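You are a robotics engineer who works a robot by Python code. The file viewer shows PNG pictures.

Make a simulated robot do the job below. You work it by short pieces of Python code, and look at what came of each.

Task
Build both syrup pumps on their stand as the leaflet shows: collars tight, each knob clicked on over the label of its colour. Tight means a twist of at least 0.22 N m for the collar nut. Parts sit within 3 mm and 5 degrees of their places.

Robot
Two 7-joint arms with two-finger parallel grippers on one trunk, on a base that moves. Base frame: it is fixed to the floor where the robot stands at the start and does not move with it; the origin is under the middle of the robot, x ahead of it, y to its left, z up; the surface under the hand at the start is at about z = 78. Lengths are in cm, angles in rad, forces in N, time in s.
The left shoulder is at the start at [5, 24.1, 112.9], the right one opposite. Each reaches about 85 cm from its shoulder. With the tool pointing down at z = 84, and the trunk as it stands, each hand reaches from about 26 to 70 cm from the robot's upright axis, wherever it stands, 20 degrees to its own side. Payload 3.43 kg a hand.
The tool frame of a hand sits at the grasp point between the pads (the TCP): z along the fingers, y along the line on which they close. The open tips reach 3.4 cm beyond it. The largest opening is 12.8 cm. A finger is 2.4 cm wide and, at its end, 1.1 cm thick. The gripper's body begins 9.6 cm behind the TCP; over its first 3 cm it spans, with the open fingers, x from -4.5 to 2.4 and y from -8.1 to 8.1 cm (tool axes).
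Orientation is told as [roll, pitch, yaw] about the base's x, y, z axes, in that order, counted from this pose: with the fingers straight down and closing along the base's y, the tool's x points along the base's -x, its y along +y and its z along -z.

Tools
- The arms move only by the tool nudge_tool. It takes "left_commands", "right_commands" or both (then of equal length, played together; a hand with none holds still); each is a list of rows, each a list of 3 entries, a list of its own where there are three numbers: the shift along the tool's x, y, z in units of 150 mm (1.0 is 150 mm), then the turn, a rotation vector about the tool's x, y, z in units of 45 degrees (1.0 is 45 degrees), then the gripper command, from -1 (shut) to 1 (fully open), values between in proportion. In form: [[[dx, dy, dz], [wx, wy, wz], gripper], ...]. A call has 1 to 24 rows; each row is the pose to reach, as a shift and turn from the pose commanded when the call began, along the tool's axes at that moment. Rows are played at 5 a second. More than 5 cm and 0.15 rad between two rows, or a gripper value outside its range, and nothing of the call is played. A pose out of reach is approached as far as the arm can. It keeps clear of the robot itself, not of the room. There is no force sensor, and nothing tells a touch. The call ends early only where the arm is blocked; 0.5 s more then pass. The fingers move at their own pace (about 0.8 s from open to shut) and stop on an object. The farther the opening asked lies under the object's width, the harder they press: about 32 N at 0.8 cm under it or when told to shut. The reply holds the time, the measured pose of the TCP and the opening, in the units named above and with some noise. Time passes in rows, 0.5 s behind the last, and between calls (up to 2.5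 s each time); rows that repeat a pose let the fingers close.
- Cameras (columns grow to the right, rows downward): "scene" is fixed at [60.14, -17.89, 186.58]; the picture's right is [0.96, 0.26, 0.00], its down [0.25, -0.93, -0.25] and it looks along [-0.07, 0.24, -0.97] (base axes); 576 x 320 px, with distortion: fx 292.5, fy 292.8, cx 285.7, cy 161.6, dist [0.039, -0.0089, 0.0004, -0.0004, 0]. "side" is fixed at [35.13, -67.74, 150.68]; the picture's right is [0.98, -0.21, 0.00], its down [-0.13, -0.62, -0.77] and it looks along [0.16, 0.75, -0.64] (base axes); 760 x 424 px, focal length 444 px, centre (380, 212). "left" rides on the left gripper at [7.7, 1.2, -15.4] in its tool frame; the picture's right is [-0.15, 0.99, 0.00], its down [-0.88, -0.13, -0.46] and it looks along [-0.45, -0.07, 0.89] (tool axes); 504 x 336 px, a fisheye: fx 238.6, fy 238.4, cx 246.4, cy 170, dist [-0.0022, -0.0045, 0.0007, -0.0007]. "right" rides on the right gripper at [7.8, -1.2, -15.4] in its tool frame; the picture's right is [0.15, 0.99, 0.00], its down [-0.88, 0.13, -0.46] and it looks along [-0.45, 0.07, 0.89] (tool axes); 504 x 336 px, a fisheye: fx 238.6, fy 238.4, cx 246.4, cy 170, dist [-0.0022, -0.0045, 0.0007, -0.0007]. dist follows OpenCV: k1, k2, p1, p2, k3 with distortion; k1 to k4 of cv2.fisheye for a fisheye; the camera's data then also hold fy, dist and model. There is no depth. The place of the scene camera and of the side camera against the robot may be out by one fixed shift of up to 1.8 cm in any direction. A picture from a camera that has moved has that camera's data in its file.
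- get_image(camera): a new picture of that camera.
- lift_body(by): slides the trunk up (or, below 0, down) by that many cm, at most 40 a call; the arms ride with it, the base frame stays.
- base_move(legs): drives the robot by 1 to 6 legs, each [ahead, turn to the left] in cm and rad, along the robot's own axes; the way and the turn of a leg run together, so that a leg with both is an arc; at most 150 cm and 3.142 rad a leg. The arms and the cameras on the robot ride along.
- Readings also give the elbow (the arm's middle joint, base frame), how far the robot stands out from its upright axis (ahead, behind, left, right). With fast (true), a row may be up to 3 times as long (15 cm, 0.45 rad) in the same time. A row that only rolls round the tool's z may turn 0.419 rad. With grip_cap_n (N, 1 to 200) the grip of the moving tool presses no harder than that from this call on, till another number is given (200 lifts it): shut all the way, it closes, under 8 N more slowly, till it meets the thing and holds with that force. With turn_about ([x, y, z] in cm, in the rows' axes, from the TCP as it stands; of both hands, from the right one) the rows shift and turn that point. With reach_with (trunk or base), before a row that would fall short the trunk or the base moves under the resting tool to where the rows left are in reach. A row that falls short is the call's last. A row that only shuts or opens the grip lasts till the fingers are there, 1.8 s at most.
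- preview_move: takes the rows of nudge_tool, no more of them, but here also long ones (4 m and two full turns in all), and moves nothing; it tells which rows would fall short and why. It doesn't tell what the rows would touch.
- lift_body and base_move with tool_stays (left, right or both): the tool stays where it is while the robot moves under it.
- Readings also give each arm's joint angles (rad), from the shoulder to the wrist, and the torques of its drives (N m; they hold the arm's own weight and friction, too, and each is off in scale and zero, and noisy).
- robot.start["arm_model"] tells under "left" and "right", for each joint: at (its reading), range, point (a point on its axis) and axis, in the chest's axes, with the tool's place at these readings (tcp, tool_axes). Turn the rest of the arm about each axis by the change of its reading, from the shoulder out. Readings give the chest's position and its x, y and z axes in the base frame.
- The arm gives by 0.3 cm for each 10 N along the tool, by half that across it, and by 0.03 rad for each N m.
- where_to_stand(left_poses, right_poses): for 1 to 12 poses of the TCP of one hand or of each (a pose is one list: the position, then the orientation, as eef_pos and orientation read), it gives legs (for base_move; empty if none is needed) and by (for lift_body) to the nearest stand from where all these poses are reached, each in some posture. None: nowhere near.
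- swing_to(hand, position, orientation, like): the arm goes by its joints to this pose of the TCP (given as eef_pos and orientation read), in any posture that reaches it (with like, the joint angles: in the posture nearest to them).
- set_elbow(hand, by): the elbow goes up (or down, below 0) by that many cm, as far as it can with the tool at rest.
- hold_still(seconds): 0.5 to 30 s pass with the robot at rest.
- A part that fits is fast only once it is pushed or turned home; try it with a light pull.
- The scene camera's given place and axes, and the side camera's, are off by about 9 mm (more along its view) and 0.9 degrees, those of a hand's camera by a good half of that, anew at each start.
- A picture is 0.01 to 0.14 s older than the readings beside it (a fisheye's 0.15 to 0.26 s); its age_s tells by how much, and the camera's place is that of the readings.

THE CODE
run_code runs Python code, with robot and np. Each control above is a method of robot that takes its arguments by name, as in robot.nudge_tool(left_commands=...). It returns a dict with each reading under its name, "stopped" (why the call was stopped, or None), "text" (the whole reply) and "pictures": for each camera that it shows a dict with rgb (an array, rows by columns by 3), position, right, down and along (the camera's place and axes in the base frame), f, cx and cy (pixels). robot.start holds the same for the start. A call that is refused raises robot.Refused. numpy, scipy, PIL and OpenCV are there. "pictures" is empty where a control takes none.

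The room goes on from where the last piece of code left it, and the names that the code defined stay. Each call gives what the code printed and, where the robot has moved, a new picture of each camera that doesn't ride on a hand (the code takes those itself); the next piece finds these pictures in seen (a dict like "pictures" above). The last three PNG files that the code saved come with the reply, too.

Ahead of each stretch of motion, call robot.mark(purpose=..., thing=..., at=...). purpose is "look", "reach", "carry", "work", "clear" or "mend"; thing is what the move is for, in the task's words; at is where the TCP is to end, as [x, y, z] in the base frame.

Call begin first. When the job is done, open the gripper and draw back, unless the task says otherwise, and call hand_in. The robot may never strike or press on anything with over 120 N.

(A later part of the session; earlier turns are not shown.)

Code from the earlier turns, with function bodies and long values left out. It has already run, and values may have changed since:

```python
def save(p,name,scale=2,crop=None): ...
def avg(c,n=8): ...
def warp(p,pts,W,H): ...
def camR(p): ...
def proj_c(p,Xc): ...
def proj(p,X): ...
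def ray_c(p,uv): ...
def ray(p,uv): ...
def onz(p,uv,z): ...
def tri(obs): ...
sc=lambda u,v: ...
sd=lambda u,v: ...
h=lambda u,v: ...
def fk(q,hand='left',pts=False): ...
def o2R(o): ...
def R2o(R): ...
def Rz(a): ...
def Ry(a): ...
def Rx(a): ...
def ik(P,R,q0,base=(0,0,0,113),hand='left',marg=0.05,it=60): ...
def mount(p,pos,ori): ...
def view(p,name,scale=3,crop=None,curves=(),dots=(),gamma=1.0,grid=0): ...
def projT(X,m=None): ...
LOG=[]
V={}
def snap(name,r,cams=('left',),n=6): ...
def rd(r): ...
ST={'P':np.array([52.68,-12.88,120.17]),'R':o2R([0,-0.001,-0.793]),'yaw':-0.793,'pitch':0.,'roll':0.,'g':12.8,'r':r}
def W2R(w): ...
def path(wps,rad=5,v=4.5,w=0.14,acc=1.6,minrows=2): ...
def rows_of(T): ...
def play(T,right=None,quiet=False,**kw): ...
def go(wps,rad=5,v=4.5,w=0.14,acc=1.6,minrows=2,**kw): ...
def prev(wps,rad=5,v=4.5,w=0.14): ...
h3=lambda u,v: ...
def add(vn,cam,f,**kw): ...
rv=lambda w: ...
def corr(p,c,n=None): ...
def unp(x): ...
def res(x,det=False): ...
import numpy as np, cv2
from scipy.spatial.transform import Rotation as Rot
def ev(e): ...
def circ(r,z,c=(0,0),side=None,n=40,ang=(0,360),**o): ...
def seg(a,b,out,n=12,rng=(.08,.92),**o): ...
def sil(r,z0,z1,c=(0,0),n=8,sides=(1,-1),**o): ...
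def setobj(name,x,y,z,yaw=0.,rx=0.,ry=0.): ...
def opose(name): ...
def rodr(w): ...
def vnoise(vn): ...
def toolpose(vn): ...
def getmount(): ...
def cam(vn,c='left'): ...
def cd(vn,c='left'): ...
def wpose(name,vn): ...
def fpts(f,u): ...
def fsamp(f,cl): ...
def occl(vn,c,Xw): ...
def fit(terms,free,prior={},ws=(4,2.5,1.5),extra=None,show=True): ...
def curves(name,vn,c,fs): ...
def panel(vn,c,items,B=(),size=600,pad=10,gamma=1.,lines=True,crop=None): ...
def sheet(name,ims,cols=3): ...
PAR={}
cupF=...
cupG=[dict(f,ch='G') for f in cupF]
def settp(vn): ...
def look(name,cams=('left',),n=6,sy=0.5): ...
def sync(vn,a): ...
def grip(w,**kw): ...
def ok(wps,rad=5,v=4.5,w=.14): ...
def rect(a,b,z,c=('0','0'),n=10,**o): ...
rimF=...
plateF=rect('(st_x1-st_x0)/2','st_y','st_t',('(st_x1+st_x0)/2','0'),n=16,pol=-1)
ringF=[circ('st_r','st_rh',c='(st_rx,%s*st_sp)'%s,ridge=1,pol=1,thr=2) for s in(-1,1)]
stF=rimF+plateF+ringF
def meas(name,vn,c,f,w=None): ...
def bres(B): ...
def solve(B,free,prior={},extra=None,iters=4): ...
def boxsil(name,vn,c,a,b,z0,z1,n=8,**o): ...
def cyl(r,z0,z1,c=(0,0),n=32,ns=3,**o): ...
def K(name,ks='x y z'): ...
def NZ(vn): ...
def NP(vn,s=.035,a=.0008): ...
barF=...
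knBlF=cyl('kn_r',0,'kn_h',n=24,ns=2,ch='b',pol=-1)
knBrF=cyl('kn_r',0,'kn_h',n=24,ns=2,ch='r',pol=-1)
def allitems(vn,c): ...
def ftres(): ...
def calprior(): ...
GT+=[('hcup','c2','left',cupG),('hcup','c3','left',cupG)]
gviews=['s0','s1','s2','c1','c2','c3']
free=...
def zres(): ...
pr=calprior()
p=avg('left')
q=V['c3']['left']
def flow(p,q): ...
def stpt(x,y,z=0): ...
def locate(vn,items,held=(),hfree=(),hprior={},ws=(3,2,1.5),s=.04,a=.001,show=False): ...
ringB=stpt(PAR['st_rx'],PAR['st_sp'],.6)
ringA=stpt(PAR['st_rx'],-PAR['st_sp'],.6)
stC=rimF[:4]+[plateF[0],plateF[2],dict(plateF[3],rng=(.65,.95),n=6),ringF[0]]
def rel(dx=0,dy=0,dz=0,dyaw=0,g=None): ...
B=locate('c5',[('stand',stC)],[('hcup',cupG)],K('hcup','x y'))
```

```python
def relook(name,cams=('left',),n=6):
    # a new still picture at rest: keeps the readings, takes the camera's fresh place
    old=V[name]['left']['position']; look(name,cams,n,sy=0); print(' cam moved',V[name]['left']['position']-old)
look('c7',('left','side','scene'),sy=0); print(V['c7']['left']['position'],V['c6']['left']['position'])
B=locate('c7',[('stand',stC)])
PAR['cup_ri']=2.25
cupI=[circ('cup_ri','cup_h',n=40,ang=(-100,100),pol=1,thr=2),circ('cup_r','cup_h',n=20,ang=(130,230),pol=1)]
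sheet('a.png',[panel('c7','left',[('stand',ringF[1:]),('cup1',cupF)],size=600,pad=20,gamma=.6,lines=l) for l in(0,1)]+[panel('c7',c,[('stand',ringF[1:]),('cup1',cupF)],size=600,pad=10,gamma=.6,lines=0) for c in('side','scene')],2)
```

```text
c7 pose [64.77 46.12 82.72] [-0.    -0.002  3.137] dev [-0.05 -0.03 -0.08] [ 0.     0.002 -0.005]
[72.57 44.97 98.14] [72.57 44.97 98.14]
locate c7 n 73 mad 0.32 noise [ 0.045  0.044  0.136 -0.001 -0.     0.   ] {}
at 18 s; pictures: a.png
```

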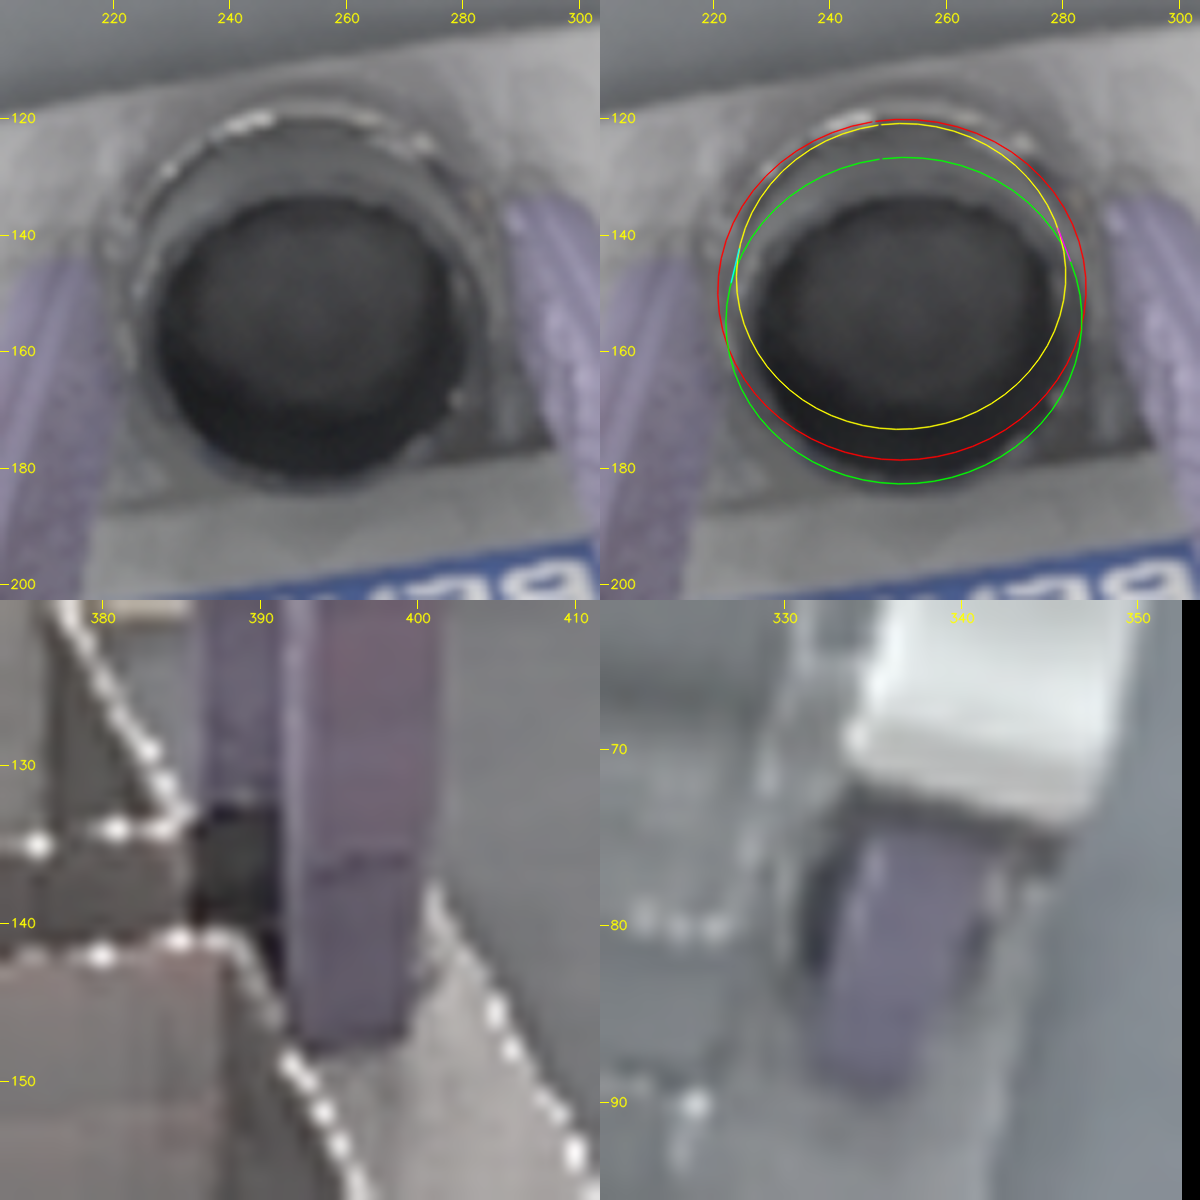

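```python
wp=[[64.6,45.5,95,np.pi,0,6.6],[44.5,-24,95.5],[43.61,-28.6,88]]
if ok(wp,[6,6],4.8):
    robot.mark(purpose='reach',thing='drip cup',at=[43.6,-28.6,83])
    r=go(wp,rad=[6,6],v=4.8); look('d1',sy=0)
    B=locate('d1',[('cupB',cupG),('jarB',boxsil('jarB','d1','left','jar_a','jar_b','0','jar_h',pol=-1,thr=20)),('knBl',knBlF)])
    print(toolpose('d1')[0]-ST['P'])
    view(V['d1']['left'],'a.png',3,grid=20,dots=[np.concatenate([b['uv'] for b in B])])
```

```text
21 rows: every row is in reach
rows 21 cmd [ 43.61  -28.6    88.      3.142   0.      6.6     0.   ] dev [-0.03 -0.08 -0.08] [ 0.001 -0.    -0.004]
t 23.0 stopped None pos [43.58, -28.68, 87.92] ori [-0.001, 0.0, 3.138] grip 6.64 
 q [1.618, 0.365, -1.991, 1.405, -1.45, 1.182, 1.796] tq [16.99, 1.03, 5.98, 0.53, -0.15, -0.1, -0.04] elb [47.93, -1.0, 122.39] chest [0.03, 0.01, 122.04] base [0.15, 0.01, -0.796]
d1 pose [ 43.61 -28.68  87.87] [-0.001 -0.002  3.138] dev [ 0.   -0.08 -0.13] [ 0.001  0.002 -0.004]
locate d1 n 61 mad 0.24 noise [ 0.021  0.02  -0.013  0.     0.001 -0.   ] {}
[ 0.023 -0.057 -0.145]
at 23 s; pictures: scene, side, a.png
```

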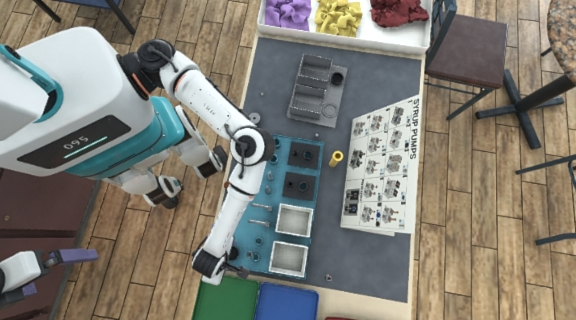

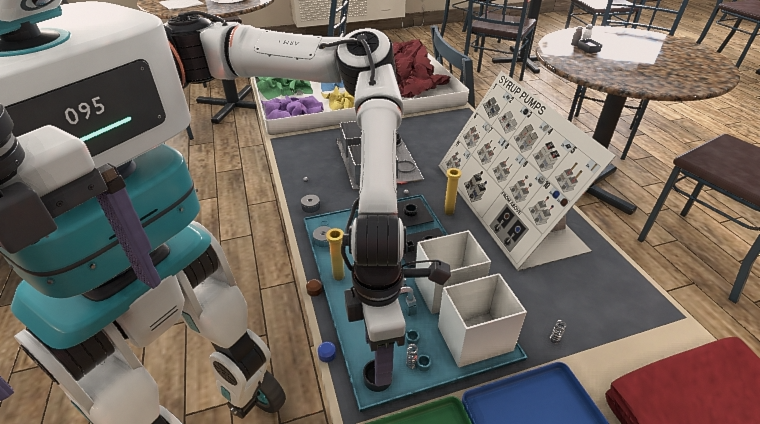

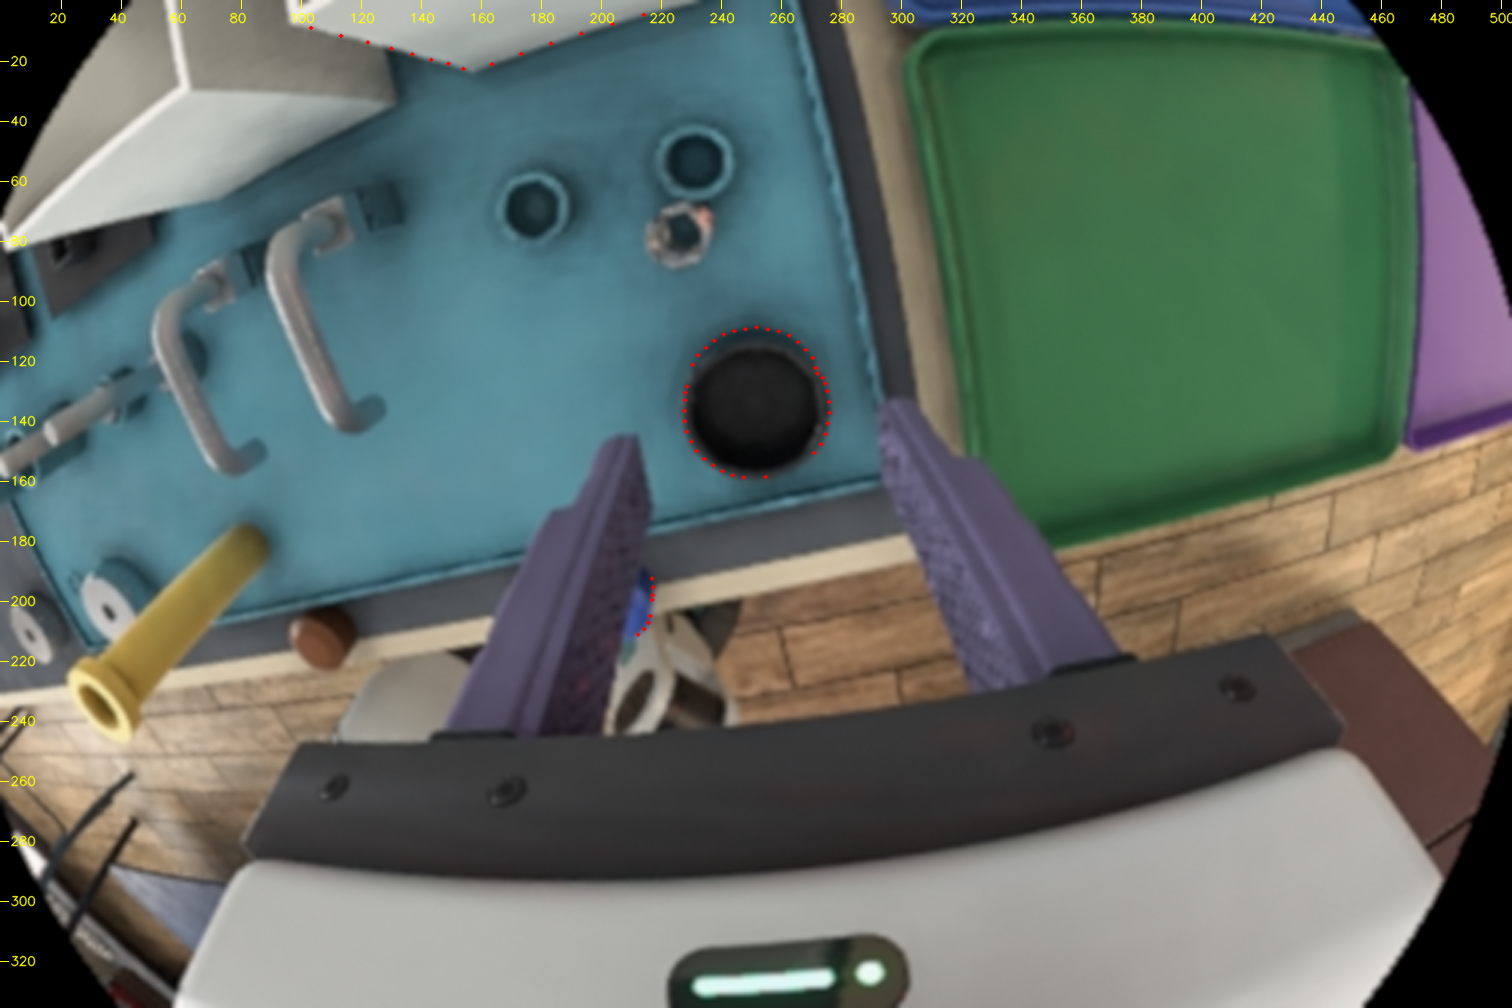

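```python
sync('d1',.5)
def down_grip(wps,g,**kw):
    T=path(wps,**{k:kw.pop(k) for k in('rad','v','w','acc') if k in kw}); T=np.vstack([T,T[-1]]); T[-1,5]=g
    return play(T,**kw)
r=down_grip([[43.6,-28.57,83.15]],3.5,v=2.5); look('d2',sy=0)
B=locate('d2',[('cupB',cupG)]); hz=PAR['cupB_z']-toolpose('d2')[0][2]; print(hz)
wp=[[43.6,-28.4,96.5],[65.2,32.6,96.5],[65.2,32.63,84.7]]
if 4.4<r['left_grip_width']<5.1 and ok(wp,[6,5],4.8):
    robot.mark(purpose='carry',thing='drip cup',at=[65.15,32.63,83.2])
    r=go(wp,rad=[6,5],v=4.8); look('d3',('left','side'),sy=0)
    PAR['hcup_z']=hz
    stD=[plateF[0],dict(plateF[3],rng=(.65,.95),n=6),dict(plateF[2],rng=(.7,.95),n=6),rimF[4]]
    B=locate('d3',[('stand',stD),('lidA',rect('lid_a','lid_b','lid_z',ch='teal',pol=1)),('barA',barF)],[('hcup',cupG)],K('hcup','x y'))
    print(wpose('hcup','d3')[0]-ringA)
    sheet('a.png',[panel('d3','left',[('stand',stF),('hcup',cupF),('cup1',cupF)],B,size=1400,crop=(50,0,460,330),gamma=.8)])
```

```text
rows 5 cmd [ 43.6   -28.57   83.15    3.142   0.      3.5     0.   ] dev [-0.02  0.02  0.12] [-0.004 -0.     0.004]
t 24.7 stopped None pos [43.58, -28.55, 83.27] ori [0.004, 0.0, -3.138] grip 4.86 
 q [1.531, 0.346, -2.023, 1.358, -1.508, 1.103, 1.805] tq [16.45, 0.48, 5.87, 0.85, -0.04, 0.02, -0.06] elb [47.93, -1.67, 119.96] chest [0.03, -0.0, 122.04] base [0.15, 0.01, -0.796]
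d2 pose [ 43.62 -28.52  83.17] [ 0.006  0.    -3.137] dev [0.02 0.05 0.02] [-0.006 -0.     0.004]
locate d2 n 22 mad 0.37 noise [-0.014 -0.015 -0.074 -0.     0.    -0.   ] {}
-4.315334323703283
20 rows: every row is in reach
rows 20 cmd [65.2   32.63  84.7    3.142  0.     3.5    0.   ] dev [0.01 0.14 0.12] [-0.001 -0.001  0.003]
t 29.2 stopped None pos [65.21, 32.77, 84.82] ori [0.001, 0.001, -3.139] grip 4.86 
 q [2.042, 1.901, -2.265, 1.34, -1.663, 1.3, 0.3] tq [1.48, -6.59, 6.68, 1.81, -0.1, 0.1, -0.1] elb [36.97, 39.31, 116.63] chest [0.04, -0.01, 121.68] base [0.15, 0.01, -0.796]
d3 pose [65.2  32.71 84.78] [ 0.001 -0.    -3.139] dev [-0.    0.08  0.08] [-0.001  0.     0.003]
locate d3 n 101 mad 0.26 noise [-0.056  0.019 -0.023  0.001  0.    -0.001] {'hcup_x': 0.038, 'hcup_y': 0.079}
[-0.043  0.018  1.694]
at 29 s; pictures: scene, side, a.png
```

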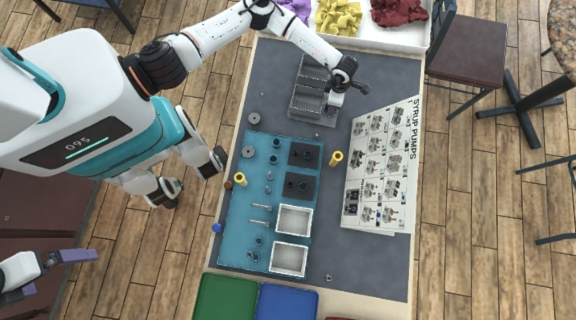

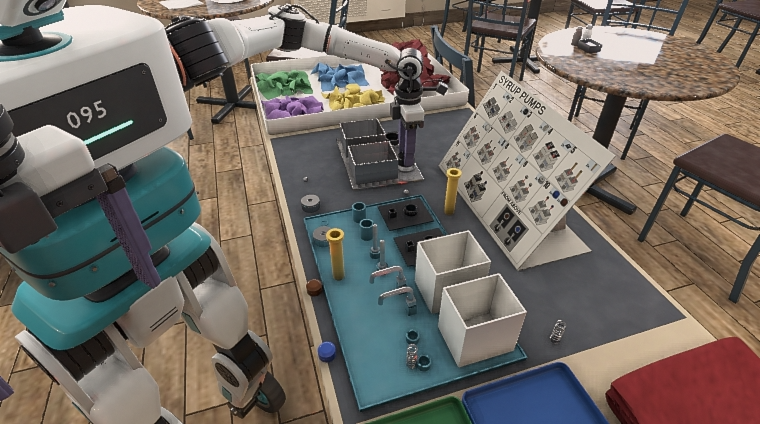

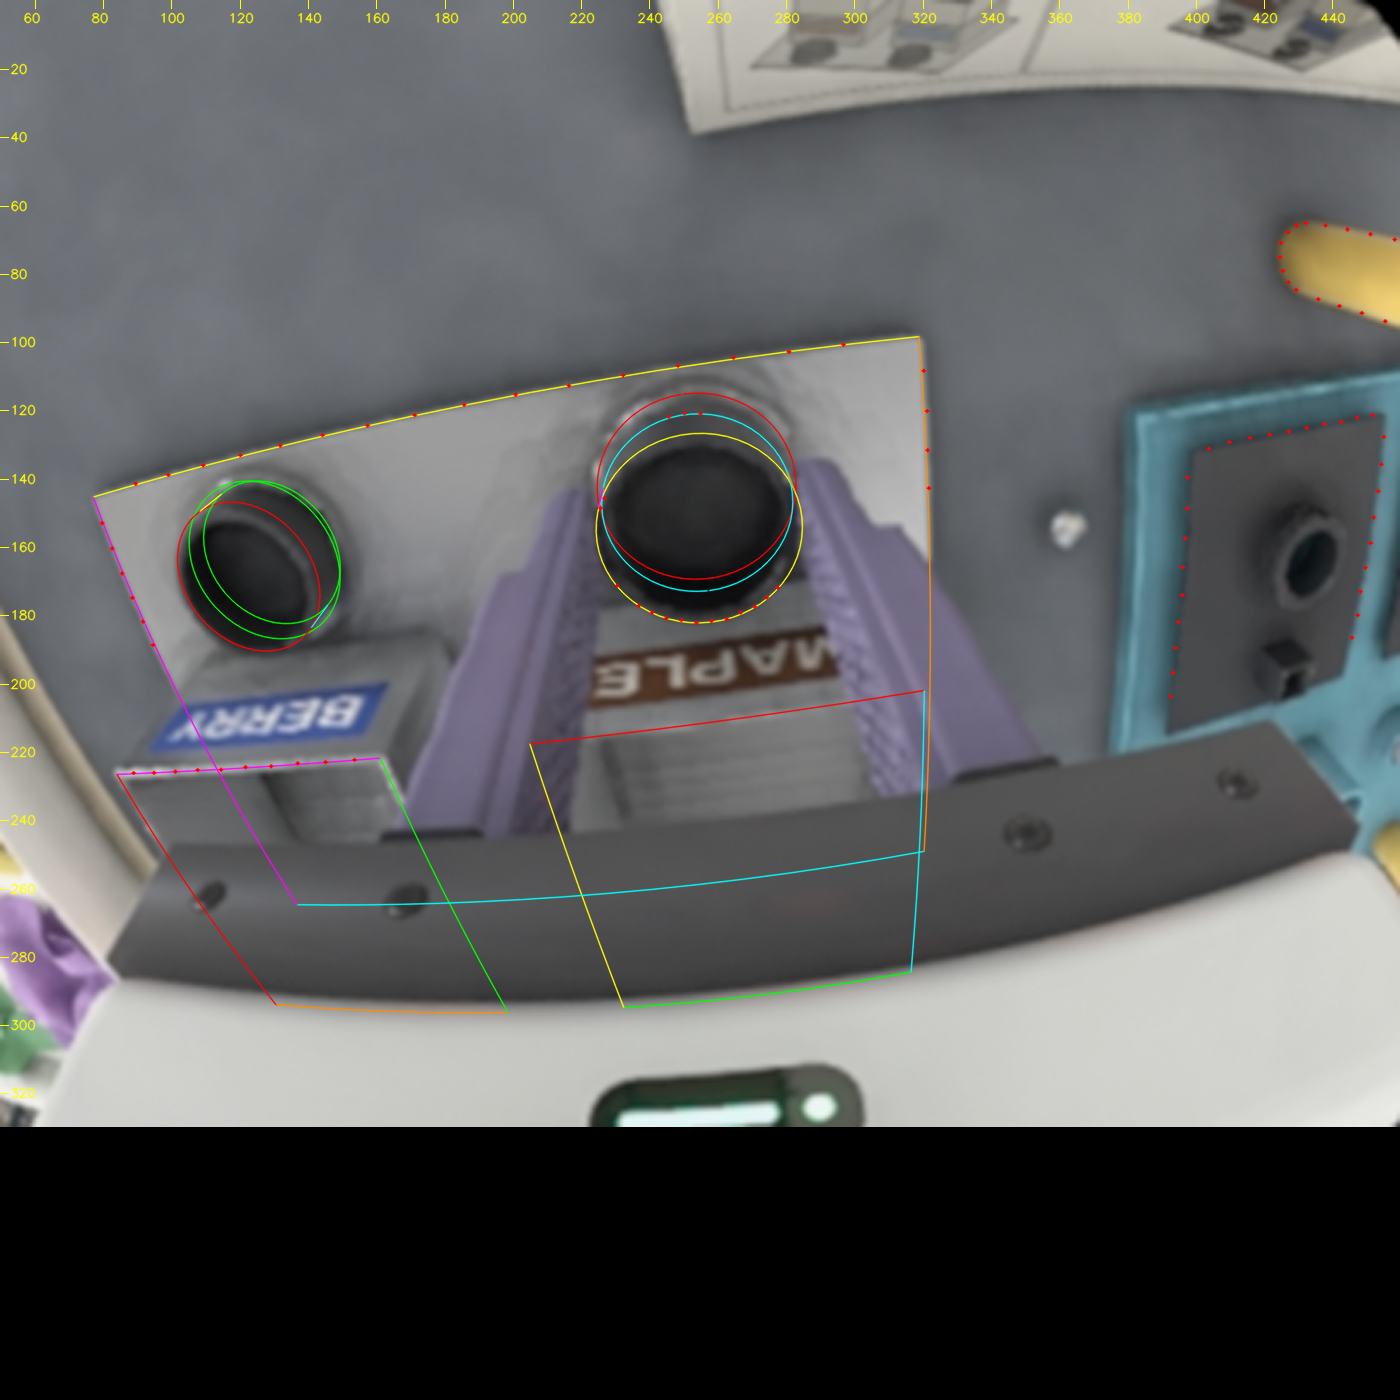

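```python
r=go([rel(.04,-.03,-.5),rel(.04,-.03,-1.65)],rad=.3,v=.7); look('d4',sy=0)
B=locate('d4',[('stand',stD),('lidA',rect('lid_a','lid_b','lid_z',ch='teal',pol=1)),('barA',barF)],[('hcup',cupG)],K('hcup','x y')); print(wpose('hcup','d4')[0]-ringA)
if wpose('hcup','d4')[0][2]-ringA[2]<.42:
    robot.mark(purpose='clear',thing='drip cup',at=[65.2,32.6,92])
    r=grip(6.8)
    wp=[[65.2,32.4,97,np.pi,0,7],[61.76,-12.85,97.5,np.pi+.092,0,10.3],[61.76,-12.85,94.6]]
    if ok(wp,[6,4],4.8):
        robot.mark(purpose='reach',thing='jar',at=[61.76,-12.85,90.4])
        r=go(wp,rad=[6,4],v=4.8); look('j1',('left','side','scene'),sy=0)
        view(V['j1']['left'],'a.png',3,grid=20)
```

```text
rows 5 cmd [65.24  32.6   83.05   3.142  0.     3.5    0.   ] dev [-0.14 -0.01  0.37] [-0.002 -0.001  0.003]
t 30.3 stopped None pos [65.1, 32.59, 83.42] ori [0.002, 0.001, -3.139] grip 4.86 
 q [2.046, 1.88, -2.334, 1.316, -1.632, 1.239, 0.297] tq [1.46, -6.41, 3.55, 1.2, 0.23, -0.46, -0.09] elb [37.62, 38.75, 116.85] chest [-0.15, -0.03, 121.63] base [0.15, 0.01, -0.796]
d4 pose [65.12 32.58 83.35] [ 0.001  0.001 -3.139] dev [-0.12 -0.02  0.3 ] [-0.001 -0.001  0.002]
locate d4 n 98 mad 0.27 noise [-0.006  0.066 -0.057  0.001 -0.     0.   ] {'hcup_x': -0.177, 'hcup_y': 0.26}
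[ 0.157 -0.247  0.23 ]
t 31.2 stopped None pos [65.23, 32.69, 82.98] ori [0.001, 0.001, -3.141] grip 6.77 
 q [2.047, 1.876, -2.346, 1.312, -1.627, 1.229, 0.297] tq [1.87, -6.64, 6.24, 1.46, -0.16, 0.0, -0.06] elb [37.57, 38.82, 116.92] chest [0.01, -0.0, 121.61] base [0.15, 0.01, -0.796]
15 rows: every row is in reach
rows 15 cmd [ 61.76  -12.85   94.6     3.234   0.     10.3     0.   ] dev [-0.07  0.07  0.11] [-0.005 -0.001  0.004]
t 34.8 stopped None pos [61.69, -12.78, 94.71] ori [0.005, 0.001, -3.046] grip 10.61 
 q [1.773, 0.892, -2.002, 1.429, -1.401, 1.318, 1.377] tq [14.41, -1.45, 6.49, -0.22, 0.05, 0.08, -0.14] elb [51.54, 14.85, 125.47] chest [-0.1, 0.14, 121.96] base [0.15, 0.01, -0.796]
j1 pose [ 61.66 -12.78  94.7 ] [ 0.005 -0.001 -3.047] dev [-0.1   0.07  0.1 ] [-0.005  0.001  0.003]
at 35 s; pictures: scene, side, a.png
```

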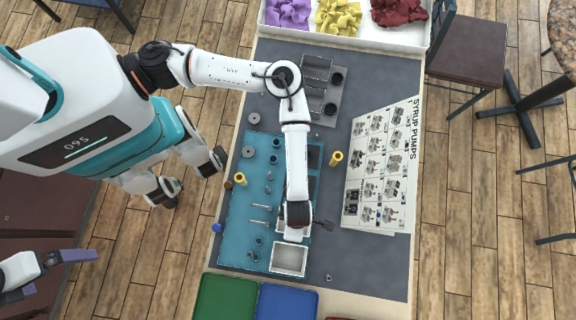

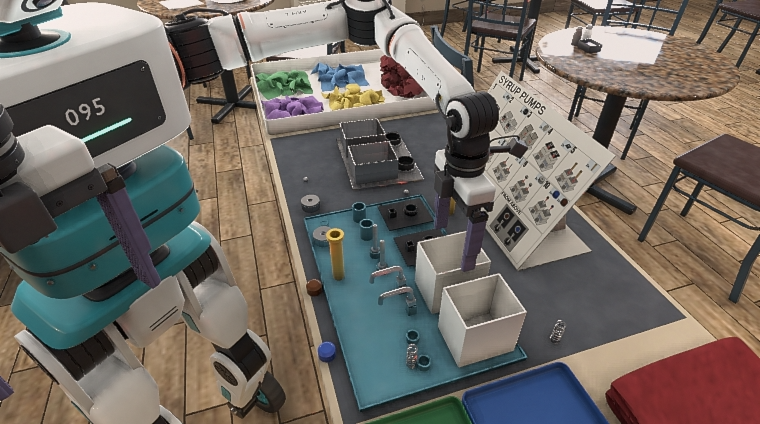

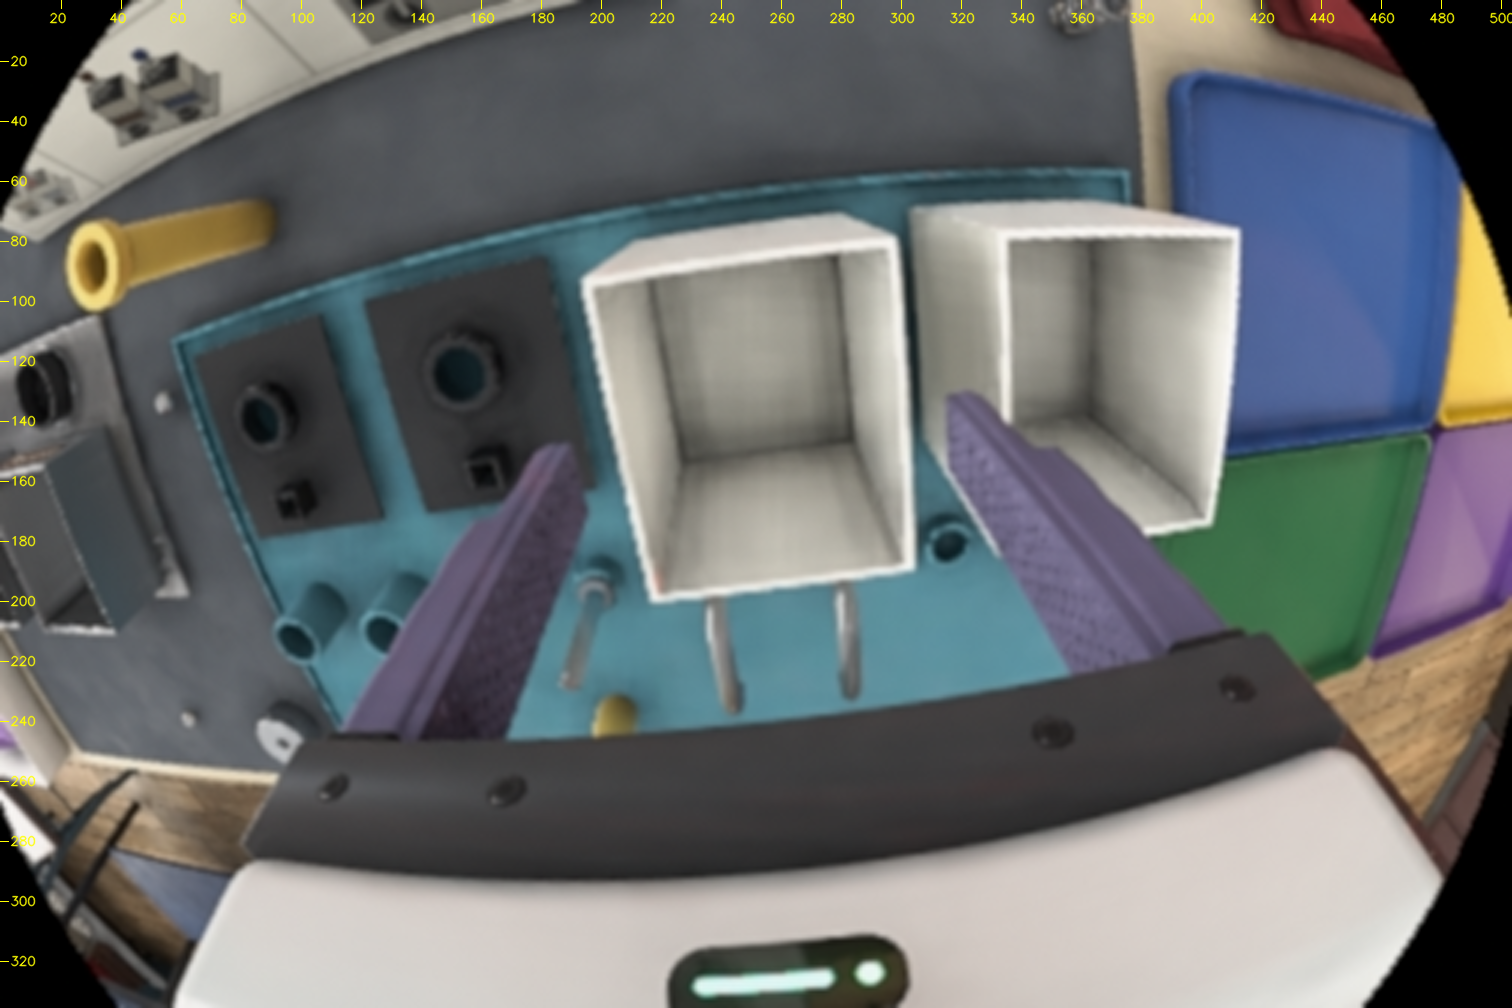

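```python
_path0=path
def path(wps,rad=5,v=4.5,w=0.14,acc=1.6,minrows=2):
    T=_path0(wps,rad,v,w,acc,minrows)
    # grip as steps: a waypoint's opening holds from the waypoint before it
    idx=_path0([list(q[:5])+[None]*(5-len(q[:5]))+[ST['g']+i+1]+list(q[6:]) for i,q in enumerate(wps)],rad,v,w,acc,minrows)[:,5]-ST['g']
    gs=[]; g=ST['g']
    for q in wps:
        if len(q)>5 and q[5] is not None: g=q[5]
        gs.append(g)
    T[:,5]=[gs[int(np.clip(np.ceil(i-1e-6)-1,0,len(gs)-1))] for i in idx]
    return T
jarS=lambda n,vn:boxsil(n,vn,'left','jar_a','jar_b','0','jar_h',pol=-1,thr=20)
lidS=rect('lid_a','lid_b','lid_z',ch='teal',pol=1)
B=locate('j1',[('jarA',jarS('jarA','j1')),('jarB',jarS('jarB','j1')),('lidA',lidS),('lidB',lidS),('barA',barF)]); print(toolpose('j1')[0]-ST['P'])
setobj('cup2',*ringA); PAR['cup2_z']=PAR['cup1_z']=78.95
top=[circ('cup_r','cup_h',side='far',ch='G',pol=1,n=40)]
PAR['cup_ri']=2.25
sheet('a.png',[panel(vn,c,[(o,cupF)],size=400,pad=8,gamma=.6,lines=l) for l in(0,1) for vn,c,o in(('j1','left','cup2'),('j1','side','cup2'),('j1','scene','cup2'),('d4','left','cup2'))]+[panel(vn,c,[(o,cupF)],size=400,pad=8,gamma=.6,lines=l) for l in(0,1) for vn,c,o in(('d3','left','cup1'),('j1','side','cup1'),('j1','scene','cup1'),('c7','left','cup1'))],4)
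```

```text
locate j1 n 213 mad 0.18 noise [-0.035  0.042 -0.028 -0.002 -0.    -0.002] {}
[-0.135  0.116  0.068]
at 35 s; pictures: a.png
```

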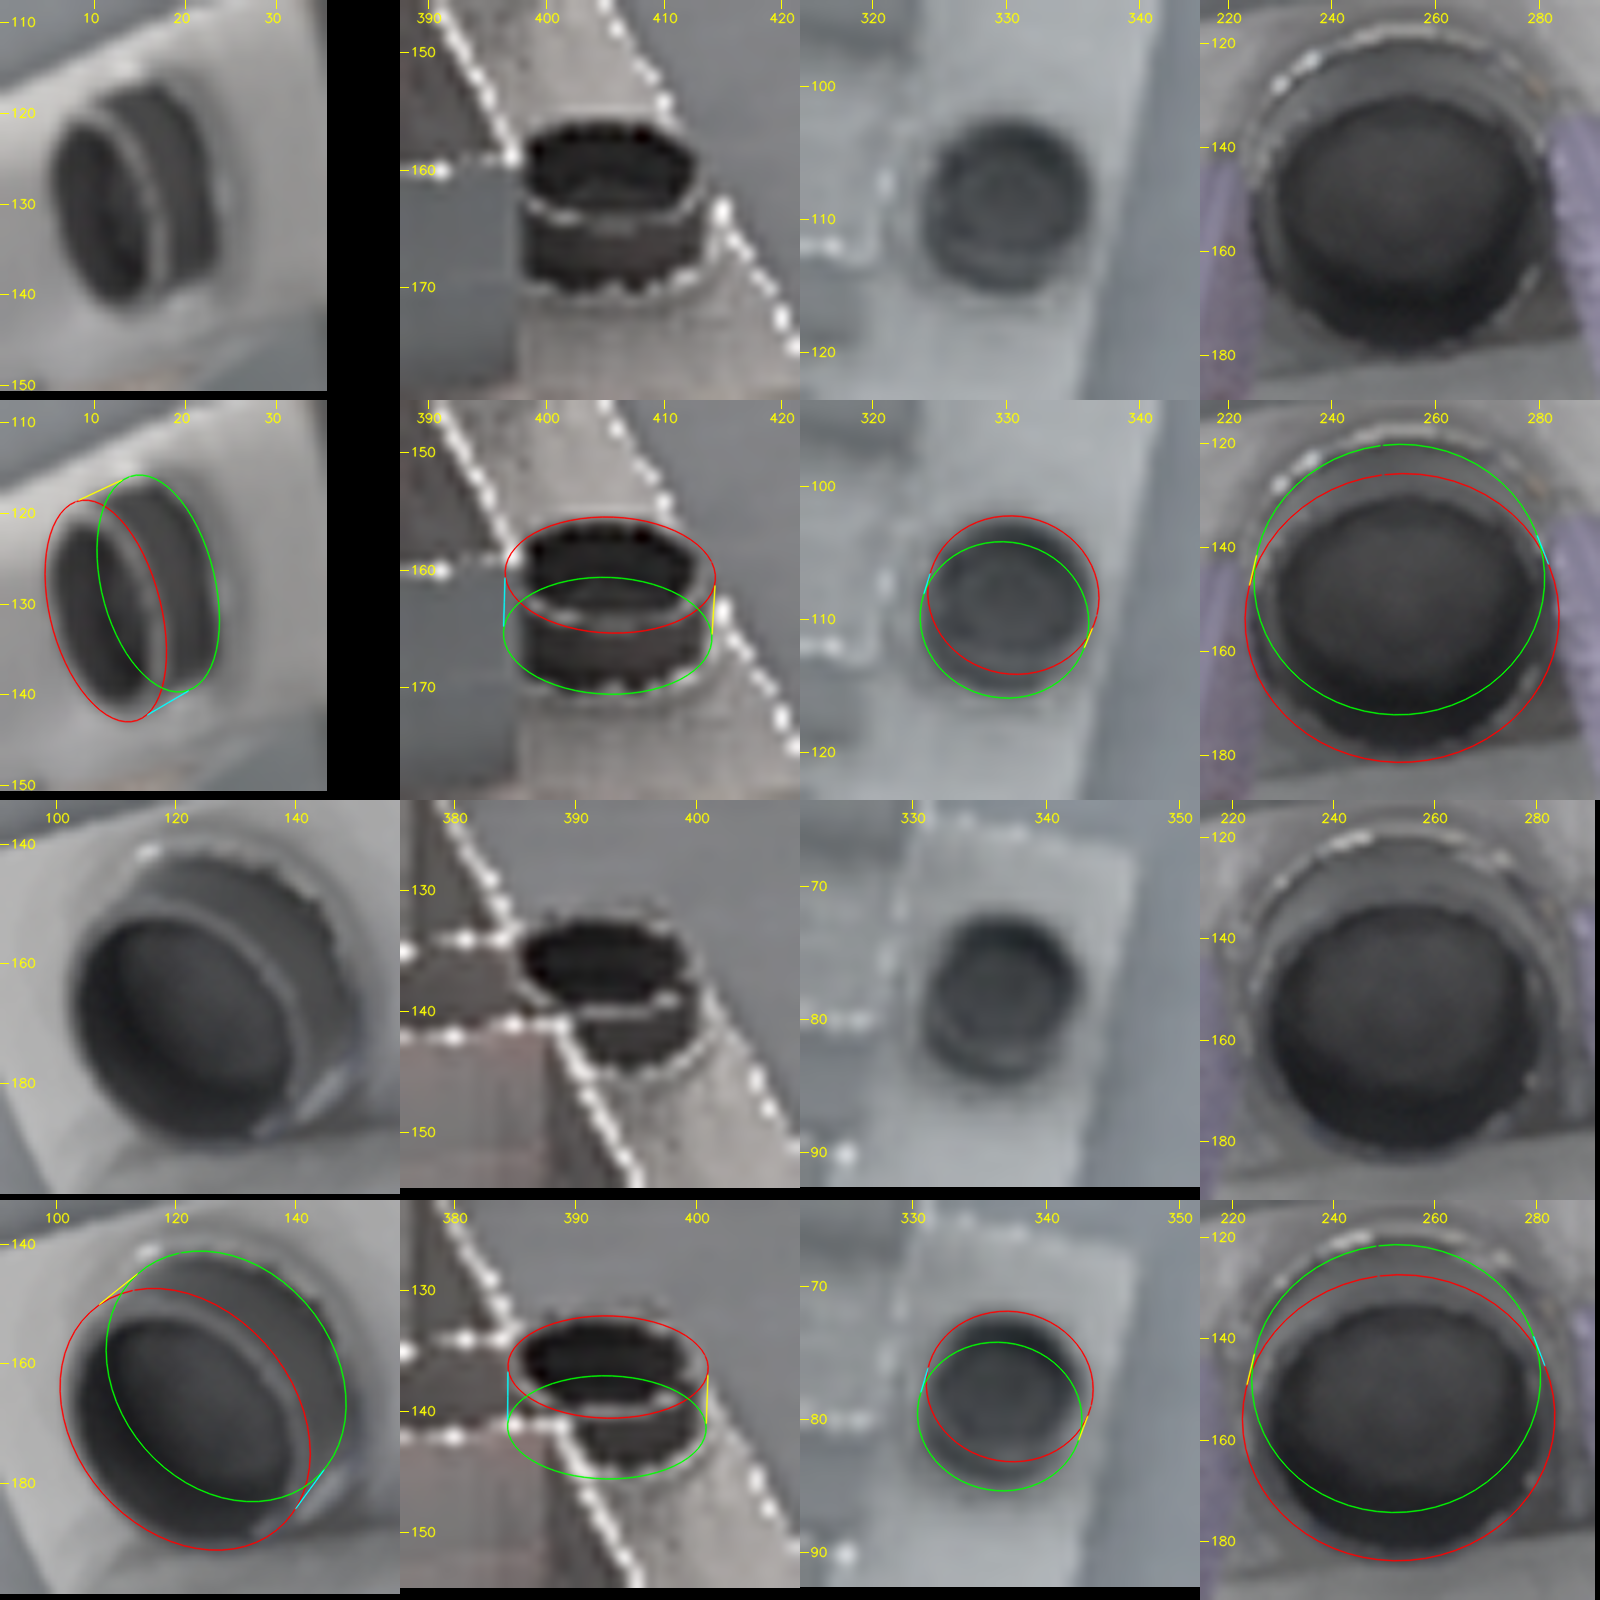

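```python
def syncv(vn,a=1.):
    P,R=toolpose(vn); ST['P']=ST['P']+a*(P-ST['P']); ST['R']=rodr(a*Rot.from_matrix(R@ST['R'].T).as_rotvec())@ST['R']
syncv('j1',.7)
sockA=stpt(0,-PAR['st_sp'],.8); sockB=stpt(0,PAR['st_sp'],.8); print(sockA,sockB)
r=down_grip([[61.76,-12.85,90.4,np.pi+.092]],7.5,v=2.2); look('j2',sy=0)
B=locate('j2',[('jarB',jarS('jarB','j2')),('lidA',lidS),('lidB',lidS),('barA',barF)]); hz=PAR['jarA_z']-toolpose('j2')[0][2]; print(hz)
wp=[[61.7,-12.6,99.8,np.pi+.09],[sockB[0],sockB[1],99.8,np.pi+.022],[sockB[0],sockB[1],97.5]]
if 8.5<r['left_grip_width']<9.2 and ok(wp,[5,3],4.5):
    robot.mark(purpose='carry',thing='jar',at=[55.3,46,90.5])
    r=go(wp,rad=[5,3],v=4.5); look('j3',('left','side','scene'),sy=0)
    setobj('hjar',0,0,hz)
    sheet('a.png',[panel('j3','left',[('stand',stF),('hjar',jarS('hjar','j3'))],size=1400,crop=(130,0,460,330),gamma=.8)])
```

```text
[55.629 32.424 78.949] [55.335 46.005 78.949]
rows 5 cmd [ 61.76  -12.85   90.4     3.234   0.      7.5     0.   ] dev [-0.02 -0.01 -0.15] [0.005 0.002 0.001]
t 36.6 stopped None pos [61.74, -12.86, 90.25] ori [-0.005, -0.002, -3.049] grip 8.94 
 q [1.712, 0.855, -2.056, 1.389, -1.401, 1.225, 1.368] tq [14.3, -0.92, 6.05, -0.22, -0.04, 0.07, -0.09] elb [51.73, 13.65, 124.19] chest [0.1, 0.12, 121.85] base [0.15, 0.01, -0.796]
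j2 pose [ 61.74 -12.88  90.23] [-0.005 -0.002 -3.049] dev [-0.02 -0.03 -0.17] [0.005 0.003 0.001]
locate j2 n 115 mad 0.18 noise [-0.021  0.068 -0.03  -0.    -0.     0.001] {}
-11.39692107538329
17 rows: every row is in reach
rows 17 cmd [55.335 46.005 97.5    3.164  0.     7.5    0.   ] dev [ 0.04 -0.21  0.08] [ 0.002 -0.003  0.002]
t 40.4 stopped None pos [55.37, 45.79, 97.58] ori [-0.002, 0.003, -3.118] grip 8.94 
 q [1.705, 2.285, -1.604, 1.494, -1.665, 1.63, 0.028] tq [-3.64, -1.34, 7.1, 1.89, -0.08, -0.06, -0.03] elb [25.03, 43.93, 119.63] chest [0.01, -0.05, 122.12] base [0.15, 0.01, -0.796]
j3 pose [55.38 45.77 97.55] [-0.002  0.002 -3.117] dev [ 0.04 -0.23  0.05] [ 0.002 -0.002  0.003]
at 40 s; pictures: scene, side, a.png
```

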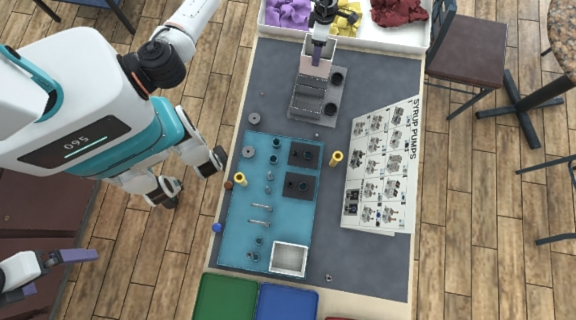

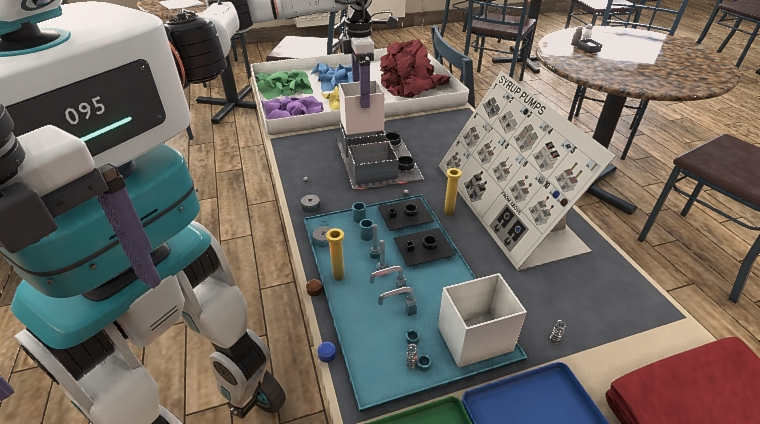

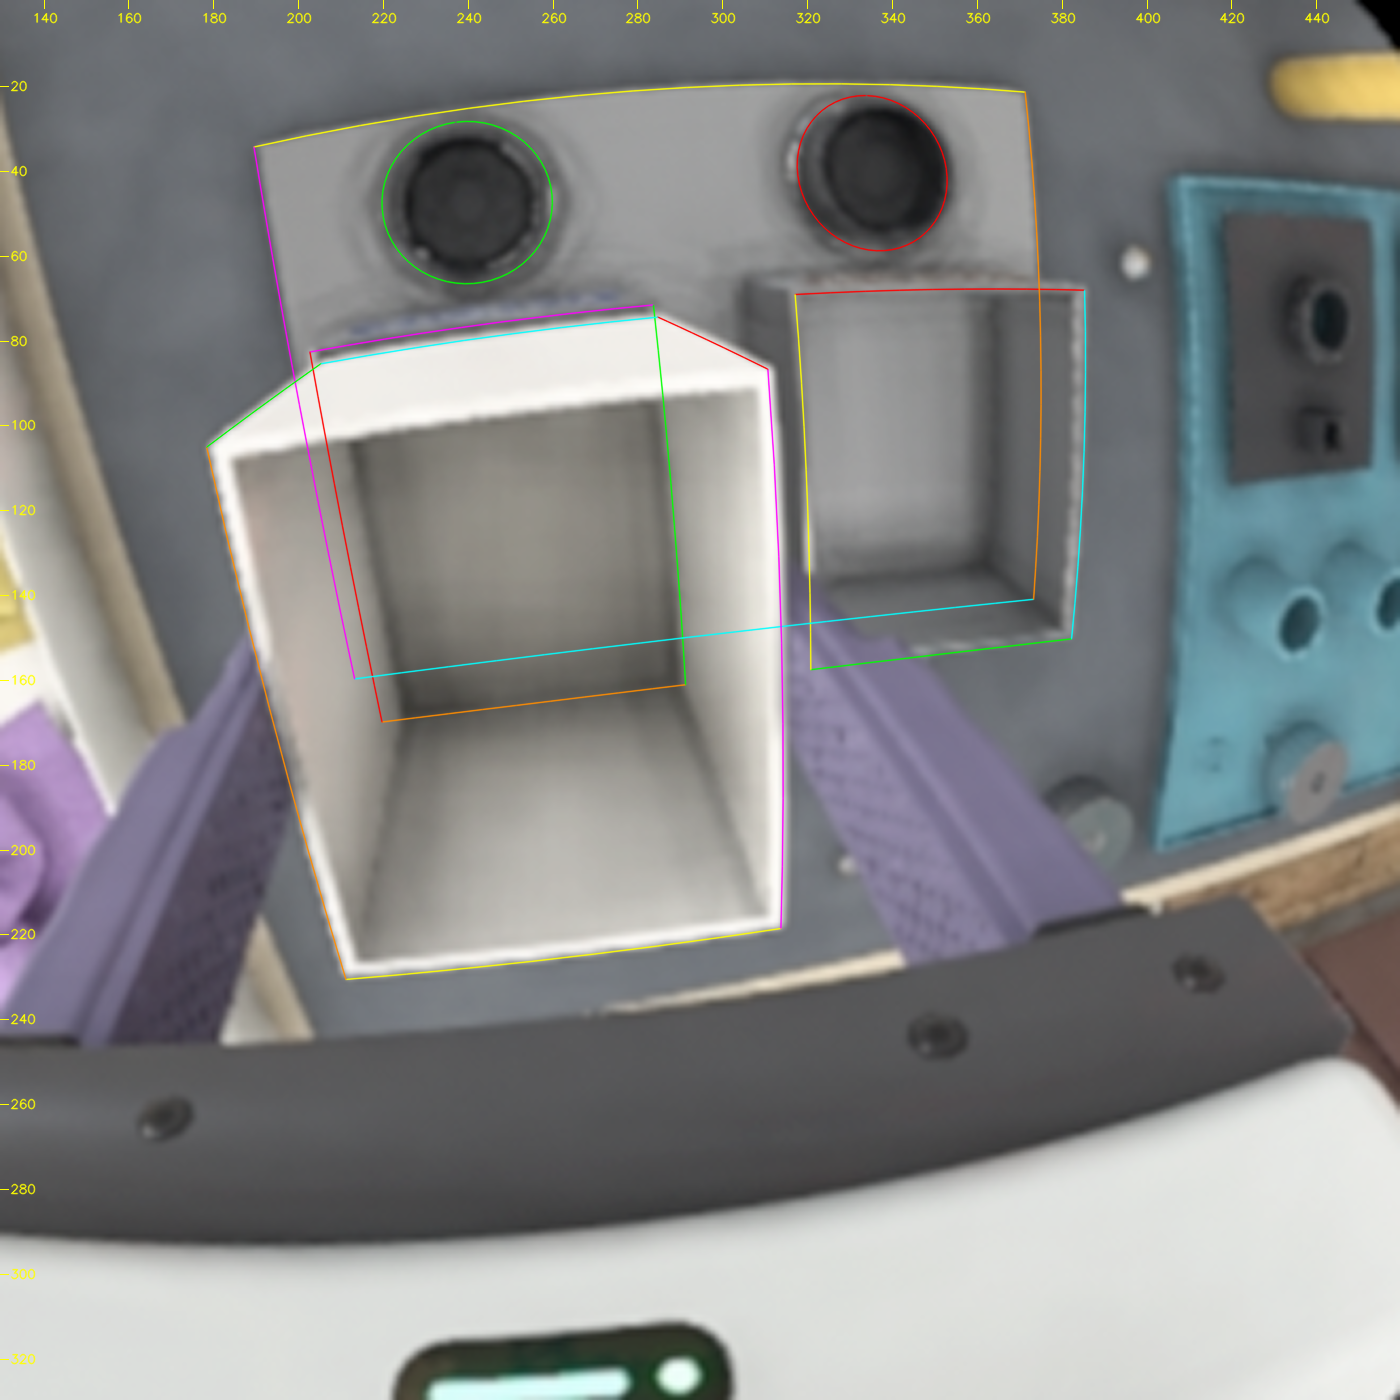

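```python
stJ=rimF[:4]+[plateF[0],dict(plateF[2],rng=(.75,.95),n=5),dict(plateF[3],rng=(.8,.95),n=4)]
GT+=[('stand','c4','left',stC),('stand','d3','left',stD),('lidA','d3','left',lidS),('barA','d3','left',barF),('cupB','d1','left',cupG),('jarB','d1','left',jarS('jarB','d1')),('barB','d1','left',barF),('knBr','d1','left',knBrF),('lidA','c4','left',lidS)]
for vn in('j1','j2'): GT+=[('jarB',vn,'left',jarS('jarB',vn)),('lidA',vn,'left',lidS),('lidB',vn,'left',lidS),('barA',vn,'left',barF)]
GT+=[('jarA','j1','left',jarS('jarA','j1')),('stand','j3','left',stJ),('lidA','j3','left',lidS),('barA','j3','left',barF),('hjar','j3','left',jarS('hjar','j3')),('hjar','j2','left',jarS('hjar','j2'))]
for v in('c4','d1','d3','j1','j2','j3'): gviews.append(v); free+=NZ(v); pr.update(NP(v,.04,.001))
pr.update(NP('c1',.04,.003))
free+=K('hjar','x y z yaw rx ry')
_z=zres
def zres2(): return np.r_[_z(),PAR['hjar_y']/.02,(PAR['hjar_z']+toolpose('j2')[0][2]-PAR['jarA_z'])/.05]
GB=fit(GT,free,pr,ws=(2,1.5),extra=zres2); print(getmount()[0],ftres()*1.5)
for v in gviews: print(v,vnoise(v).round(4))
sockA=stpt(0,-PAR['st_sp'],.8); sockB=stpt(0,PAR['st_sp'],.8)
def offs(h,vn,tgt,yaw):
    P,R=wpose(h,vn); w=Rot.from_matrix(R@Rz(-yaw)).as_rotvec(); print('offset',(P-tgt).round(3),'rot',w.round(4)); return P-tgt,w
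offs('hjar','j3',sockB,np.pi+PAR['stand_yaw'])
```

```text
n 4227 mad 0.21 jarA_x=61.777(0.019) jarA_y=-12.877(0.018) jarA_z=78.783(0.129) jarA_yaw=0.091(0.002) jarB_x=62.868(0.021) jarB_y=-24.840(0.021) jarB_z=78.789(0.130) jarB_yaw=0.090(0.001) lidA_x=59.476(0.016) lidA_y=12.000(0.016) lidA_z=78.760(0.130) lidA_yaw=0.092(0.002) lidB_x=60.560(0.017) lidB_y=0.047(0.017) lidB_z=78.785(0.130) lidB_yaw=0.091(0.002) stand_x=55.492(0.019) stand_y=39.208(0.017) stand_z=78.117(0.131) stand_yaw=0.022(0.001) barA_x=70.770(0.018) barA_y=11.657(0.018) barA_z=78.153(0.129) barB_x=40.591(0.016) barB_y=-4.059(0.017) barB_z=78.798(0.129) colA_x=37.236(0.019) colA_y=21.484(0.021) colA_z=78.112(0.131) colB_x=38.859(0.019) colB_y=7.733(0.020) colB_z=78.776(0.130) knBl_x=35.744(0.022) knBl_y=-21.687(0.021) knBl_z=78.110(0.130) knBr_x=35.259(0.019) knBr_y=-6.184(0.020) knBr_z=78.086(0.130) cupA_x=42.983(0.020) cupA_y=-21.624(0.020) cupA_z=78.723(0.130) cupB_x=43.614(0.022) cupB_y=-28.618(0.021) cupB_z=78.764(0.130) hcup_x=0.032(0.027) hcup_y=0.135(0.016) hcup_z=-4.123(0.135) cup_r=2.499(0.005) cup_h=1.708(0.027) bar_r=1.213(0.004) bar_R=1.674(0.007) bar_ri=1.049(0.006) bar_h=11.955(0.017) col_r=2.286(0.007) col_h=1.940(0.032) kn_r=1.549(0.006) kn_h=1.486(0.028) lid_a=5.743(0.005) lid_b=4.771(0.006) lid_z=0.482(0.026) jar_a=5.483(0.006) jar_b=4.471(0.005) jar_h=11.202(0.018) st_sp=6.787(0.008) st_a=5.786(0.008) st_b=4.749(0.008) st_h=6.653(0.033) st_x0=-6.945(0.018) st_x1=12.765(0.013) st_y=13.487(0.015) st_t=0.341(0.038) st_rx=9.479(0.016) st_r=2.723(0.006) st_rh=1.155(0.040) left_c0=-0.667(0.017) left_c1=0.033(0.059) left_c2=0.052(0.115) left_c3=0.002(0.001) left_c4=0.006(0.000) left_c5=-0.006(0.000) left_bias=0.923(0.049) right_c0=-0.240(0.047) right_c1=-0.371(0.075) right_c2=0.335(0.117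) right_c3=0.004(0.001) right_c4=0.001(0.001) right_c5=0.000(0.001) right_bias=1.097(0.074) scene_c0=-0.126(0.153) scene_c1=0.841(0.140) scene_c2=0.202(0.136) scene_c3=-0.005(0.001) scene_c4=0.005(0.001) scene_c5=0.009(0.001) scene_bias=0.706(0.054) side_c0=0.243(0.071) side_c1=1.055(0.114) side_c2=0.737(0.098) side_c3=-0.007(0.001) side_c4=0.006(0.001) side_c5=0.006(0.001) side_bias=0.338(0.066) ztab=78.116(0.129) dtray=0.656(0.021) hjar_x=-0.045(0.017) hjar_y=0.015(0.016) hjar_z=-11.456(0.129) hjar_yaw=-0.004(0.001) hjar_rx=0.001(0.002) hjar_ry=0.005(0.002)
[  7.802   0.453 -15.421] [ 0.236 -0.714  0.817  0.951 -1.045 -0.333 -1.345  0.187]
s0 [-0.018  0.08  -0.008 -0.001  0.001  0.001]
s1 [ 0.053  0.037 -0.041 -0.     0.001  0.002]
s2 [-0.011  0.015  0.026  0.001 -0.     0.   ]
c1 [-0.071 -0.049  0.019 -0.    -0.001 -0.008]
c2 [ 0.04   0.011 -0.054  0.001  0.    -0.001]
c3 [-0.042 -0.07  -0.013 -0.     0.001  0.   ]
c4 [ 0.099 -0.029  0.02   0.    -0.     0.002]
d1 [ 0.042 -0.032  0.01   0.001  0.001 -0.001]
d3 [-0.054  0.007 -0.048  0.001  0.    -0.   ]
j1 [-0.002 -0.011 -0.035 -0.001  0.    -0.002]
j2 [ 0.008  0.038 -0.028 -0.    -0.     0.   ]
j3 [-0.049 -0.013  0.186 -0.002  0.001 -0.001]
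offset [ 0.046 -0.245  7.363] rot [-0.001 -0.006 -0.001]
at 40 s; pictures: none, as the robot has not moved
```

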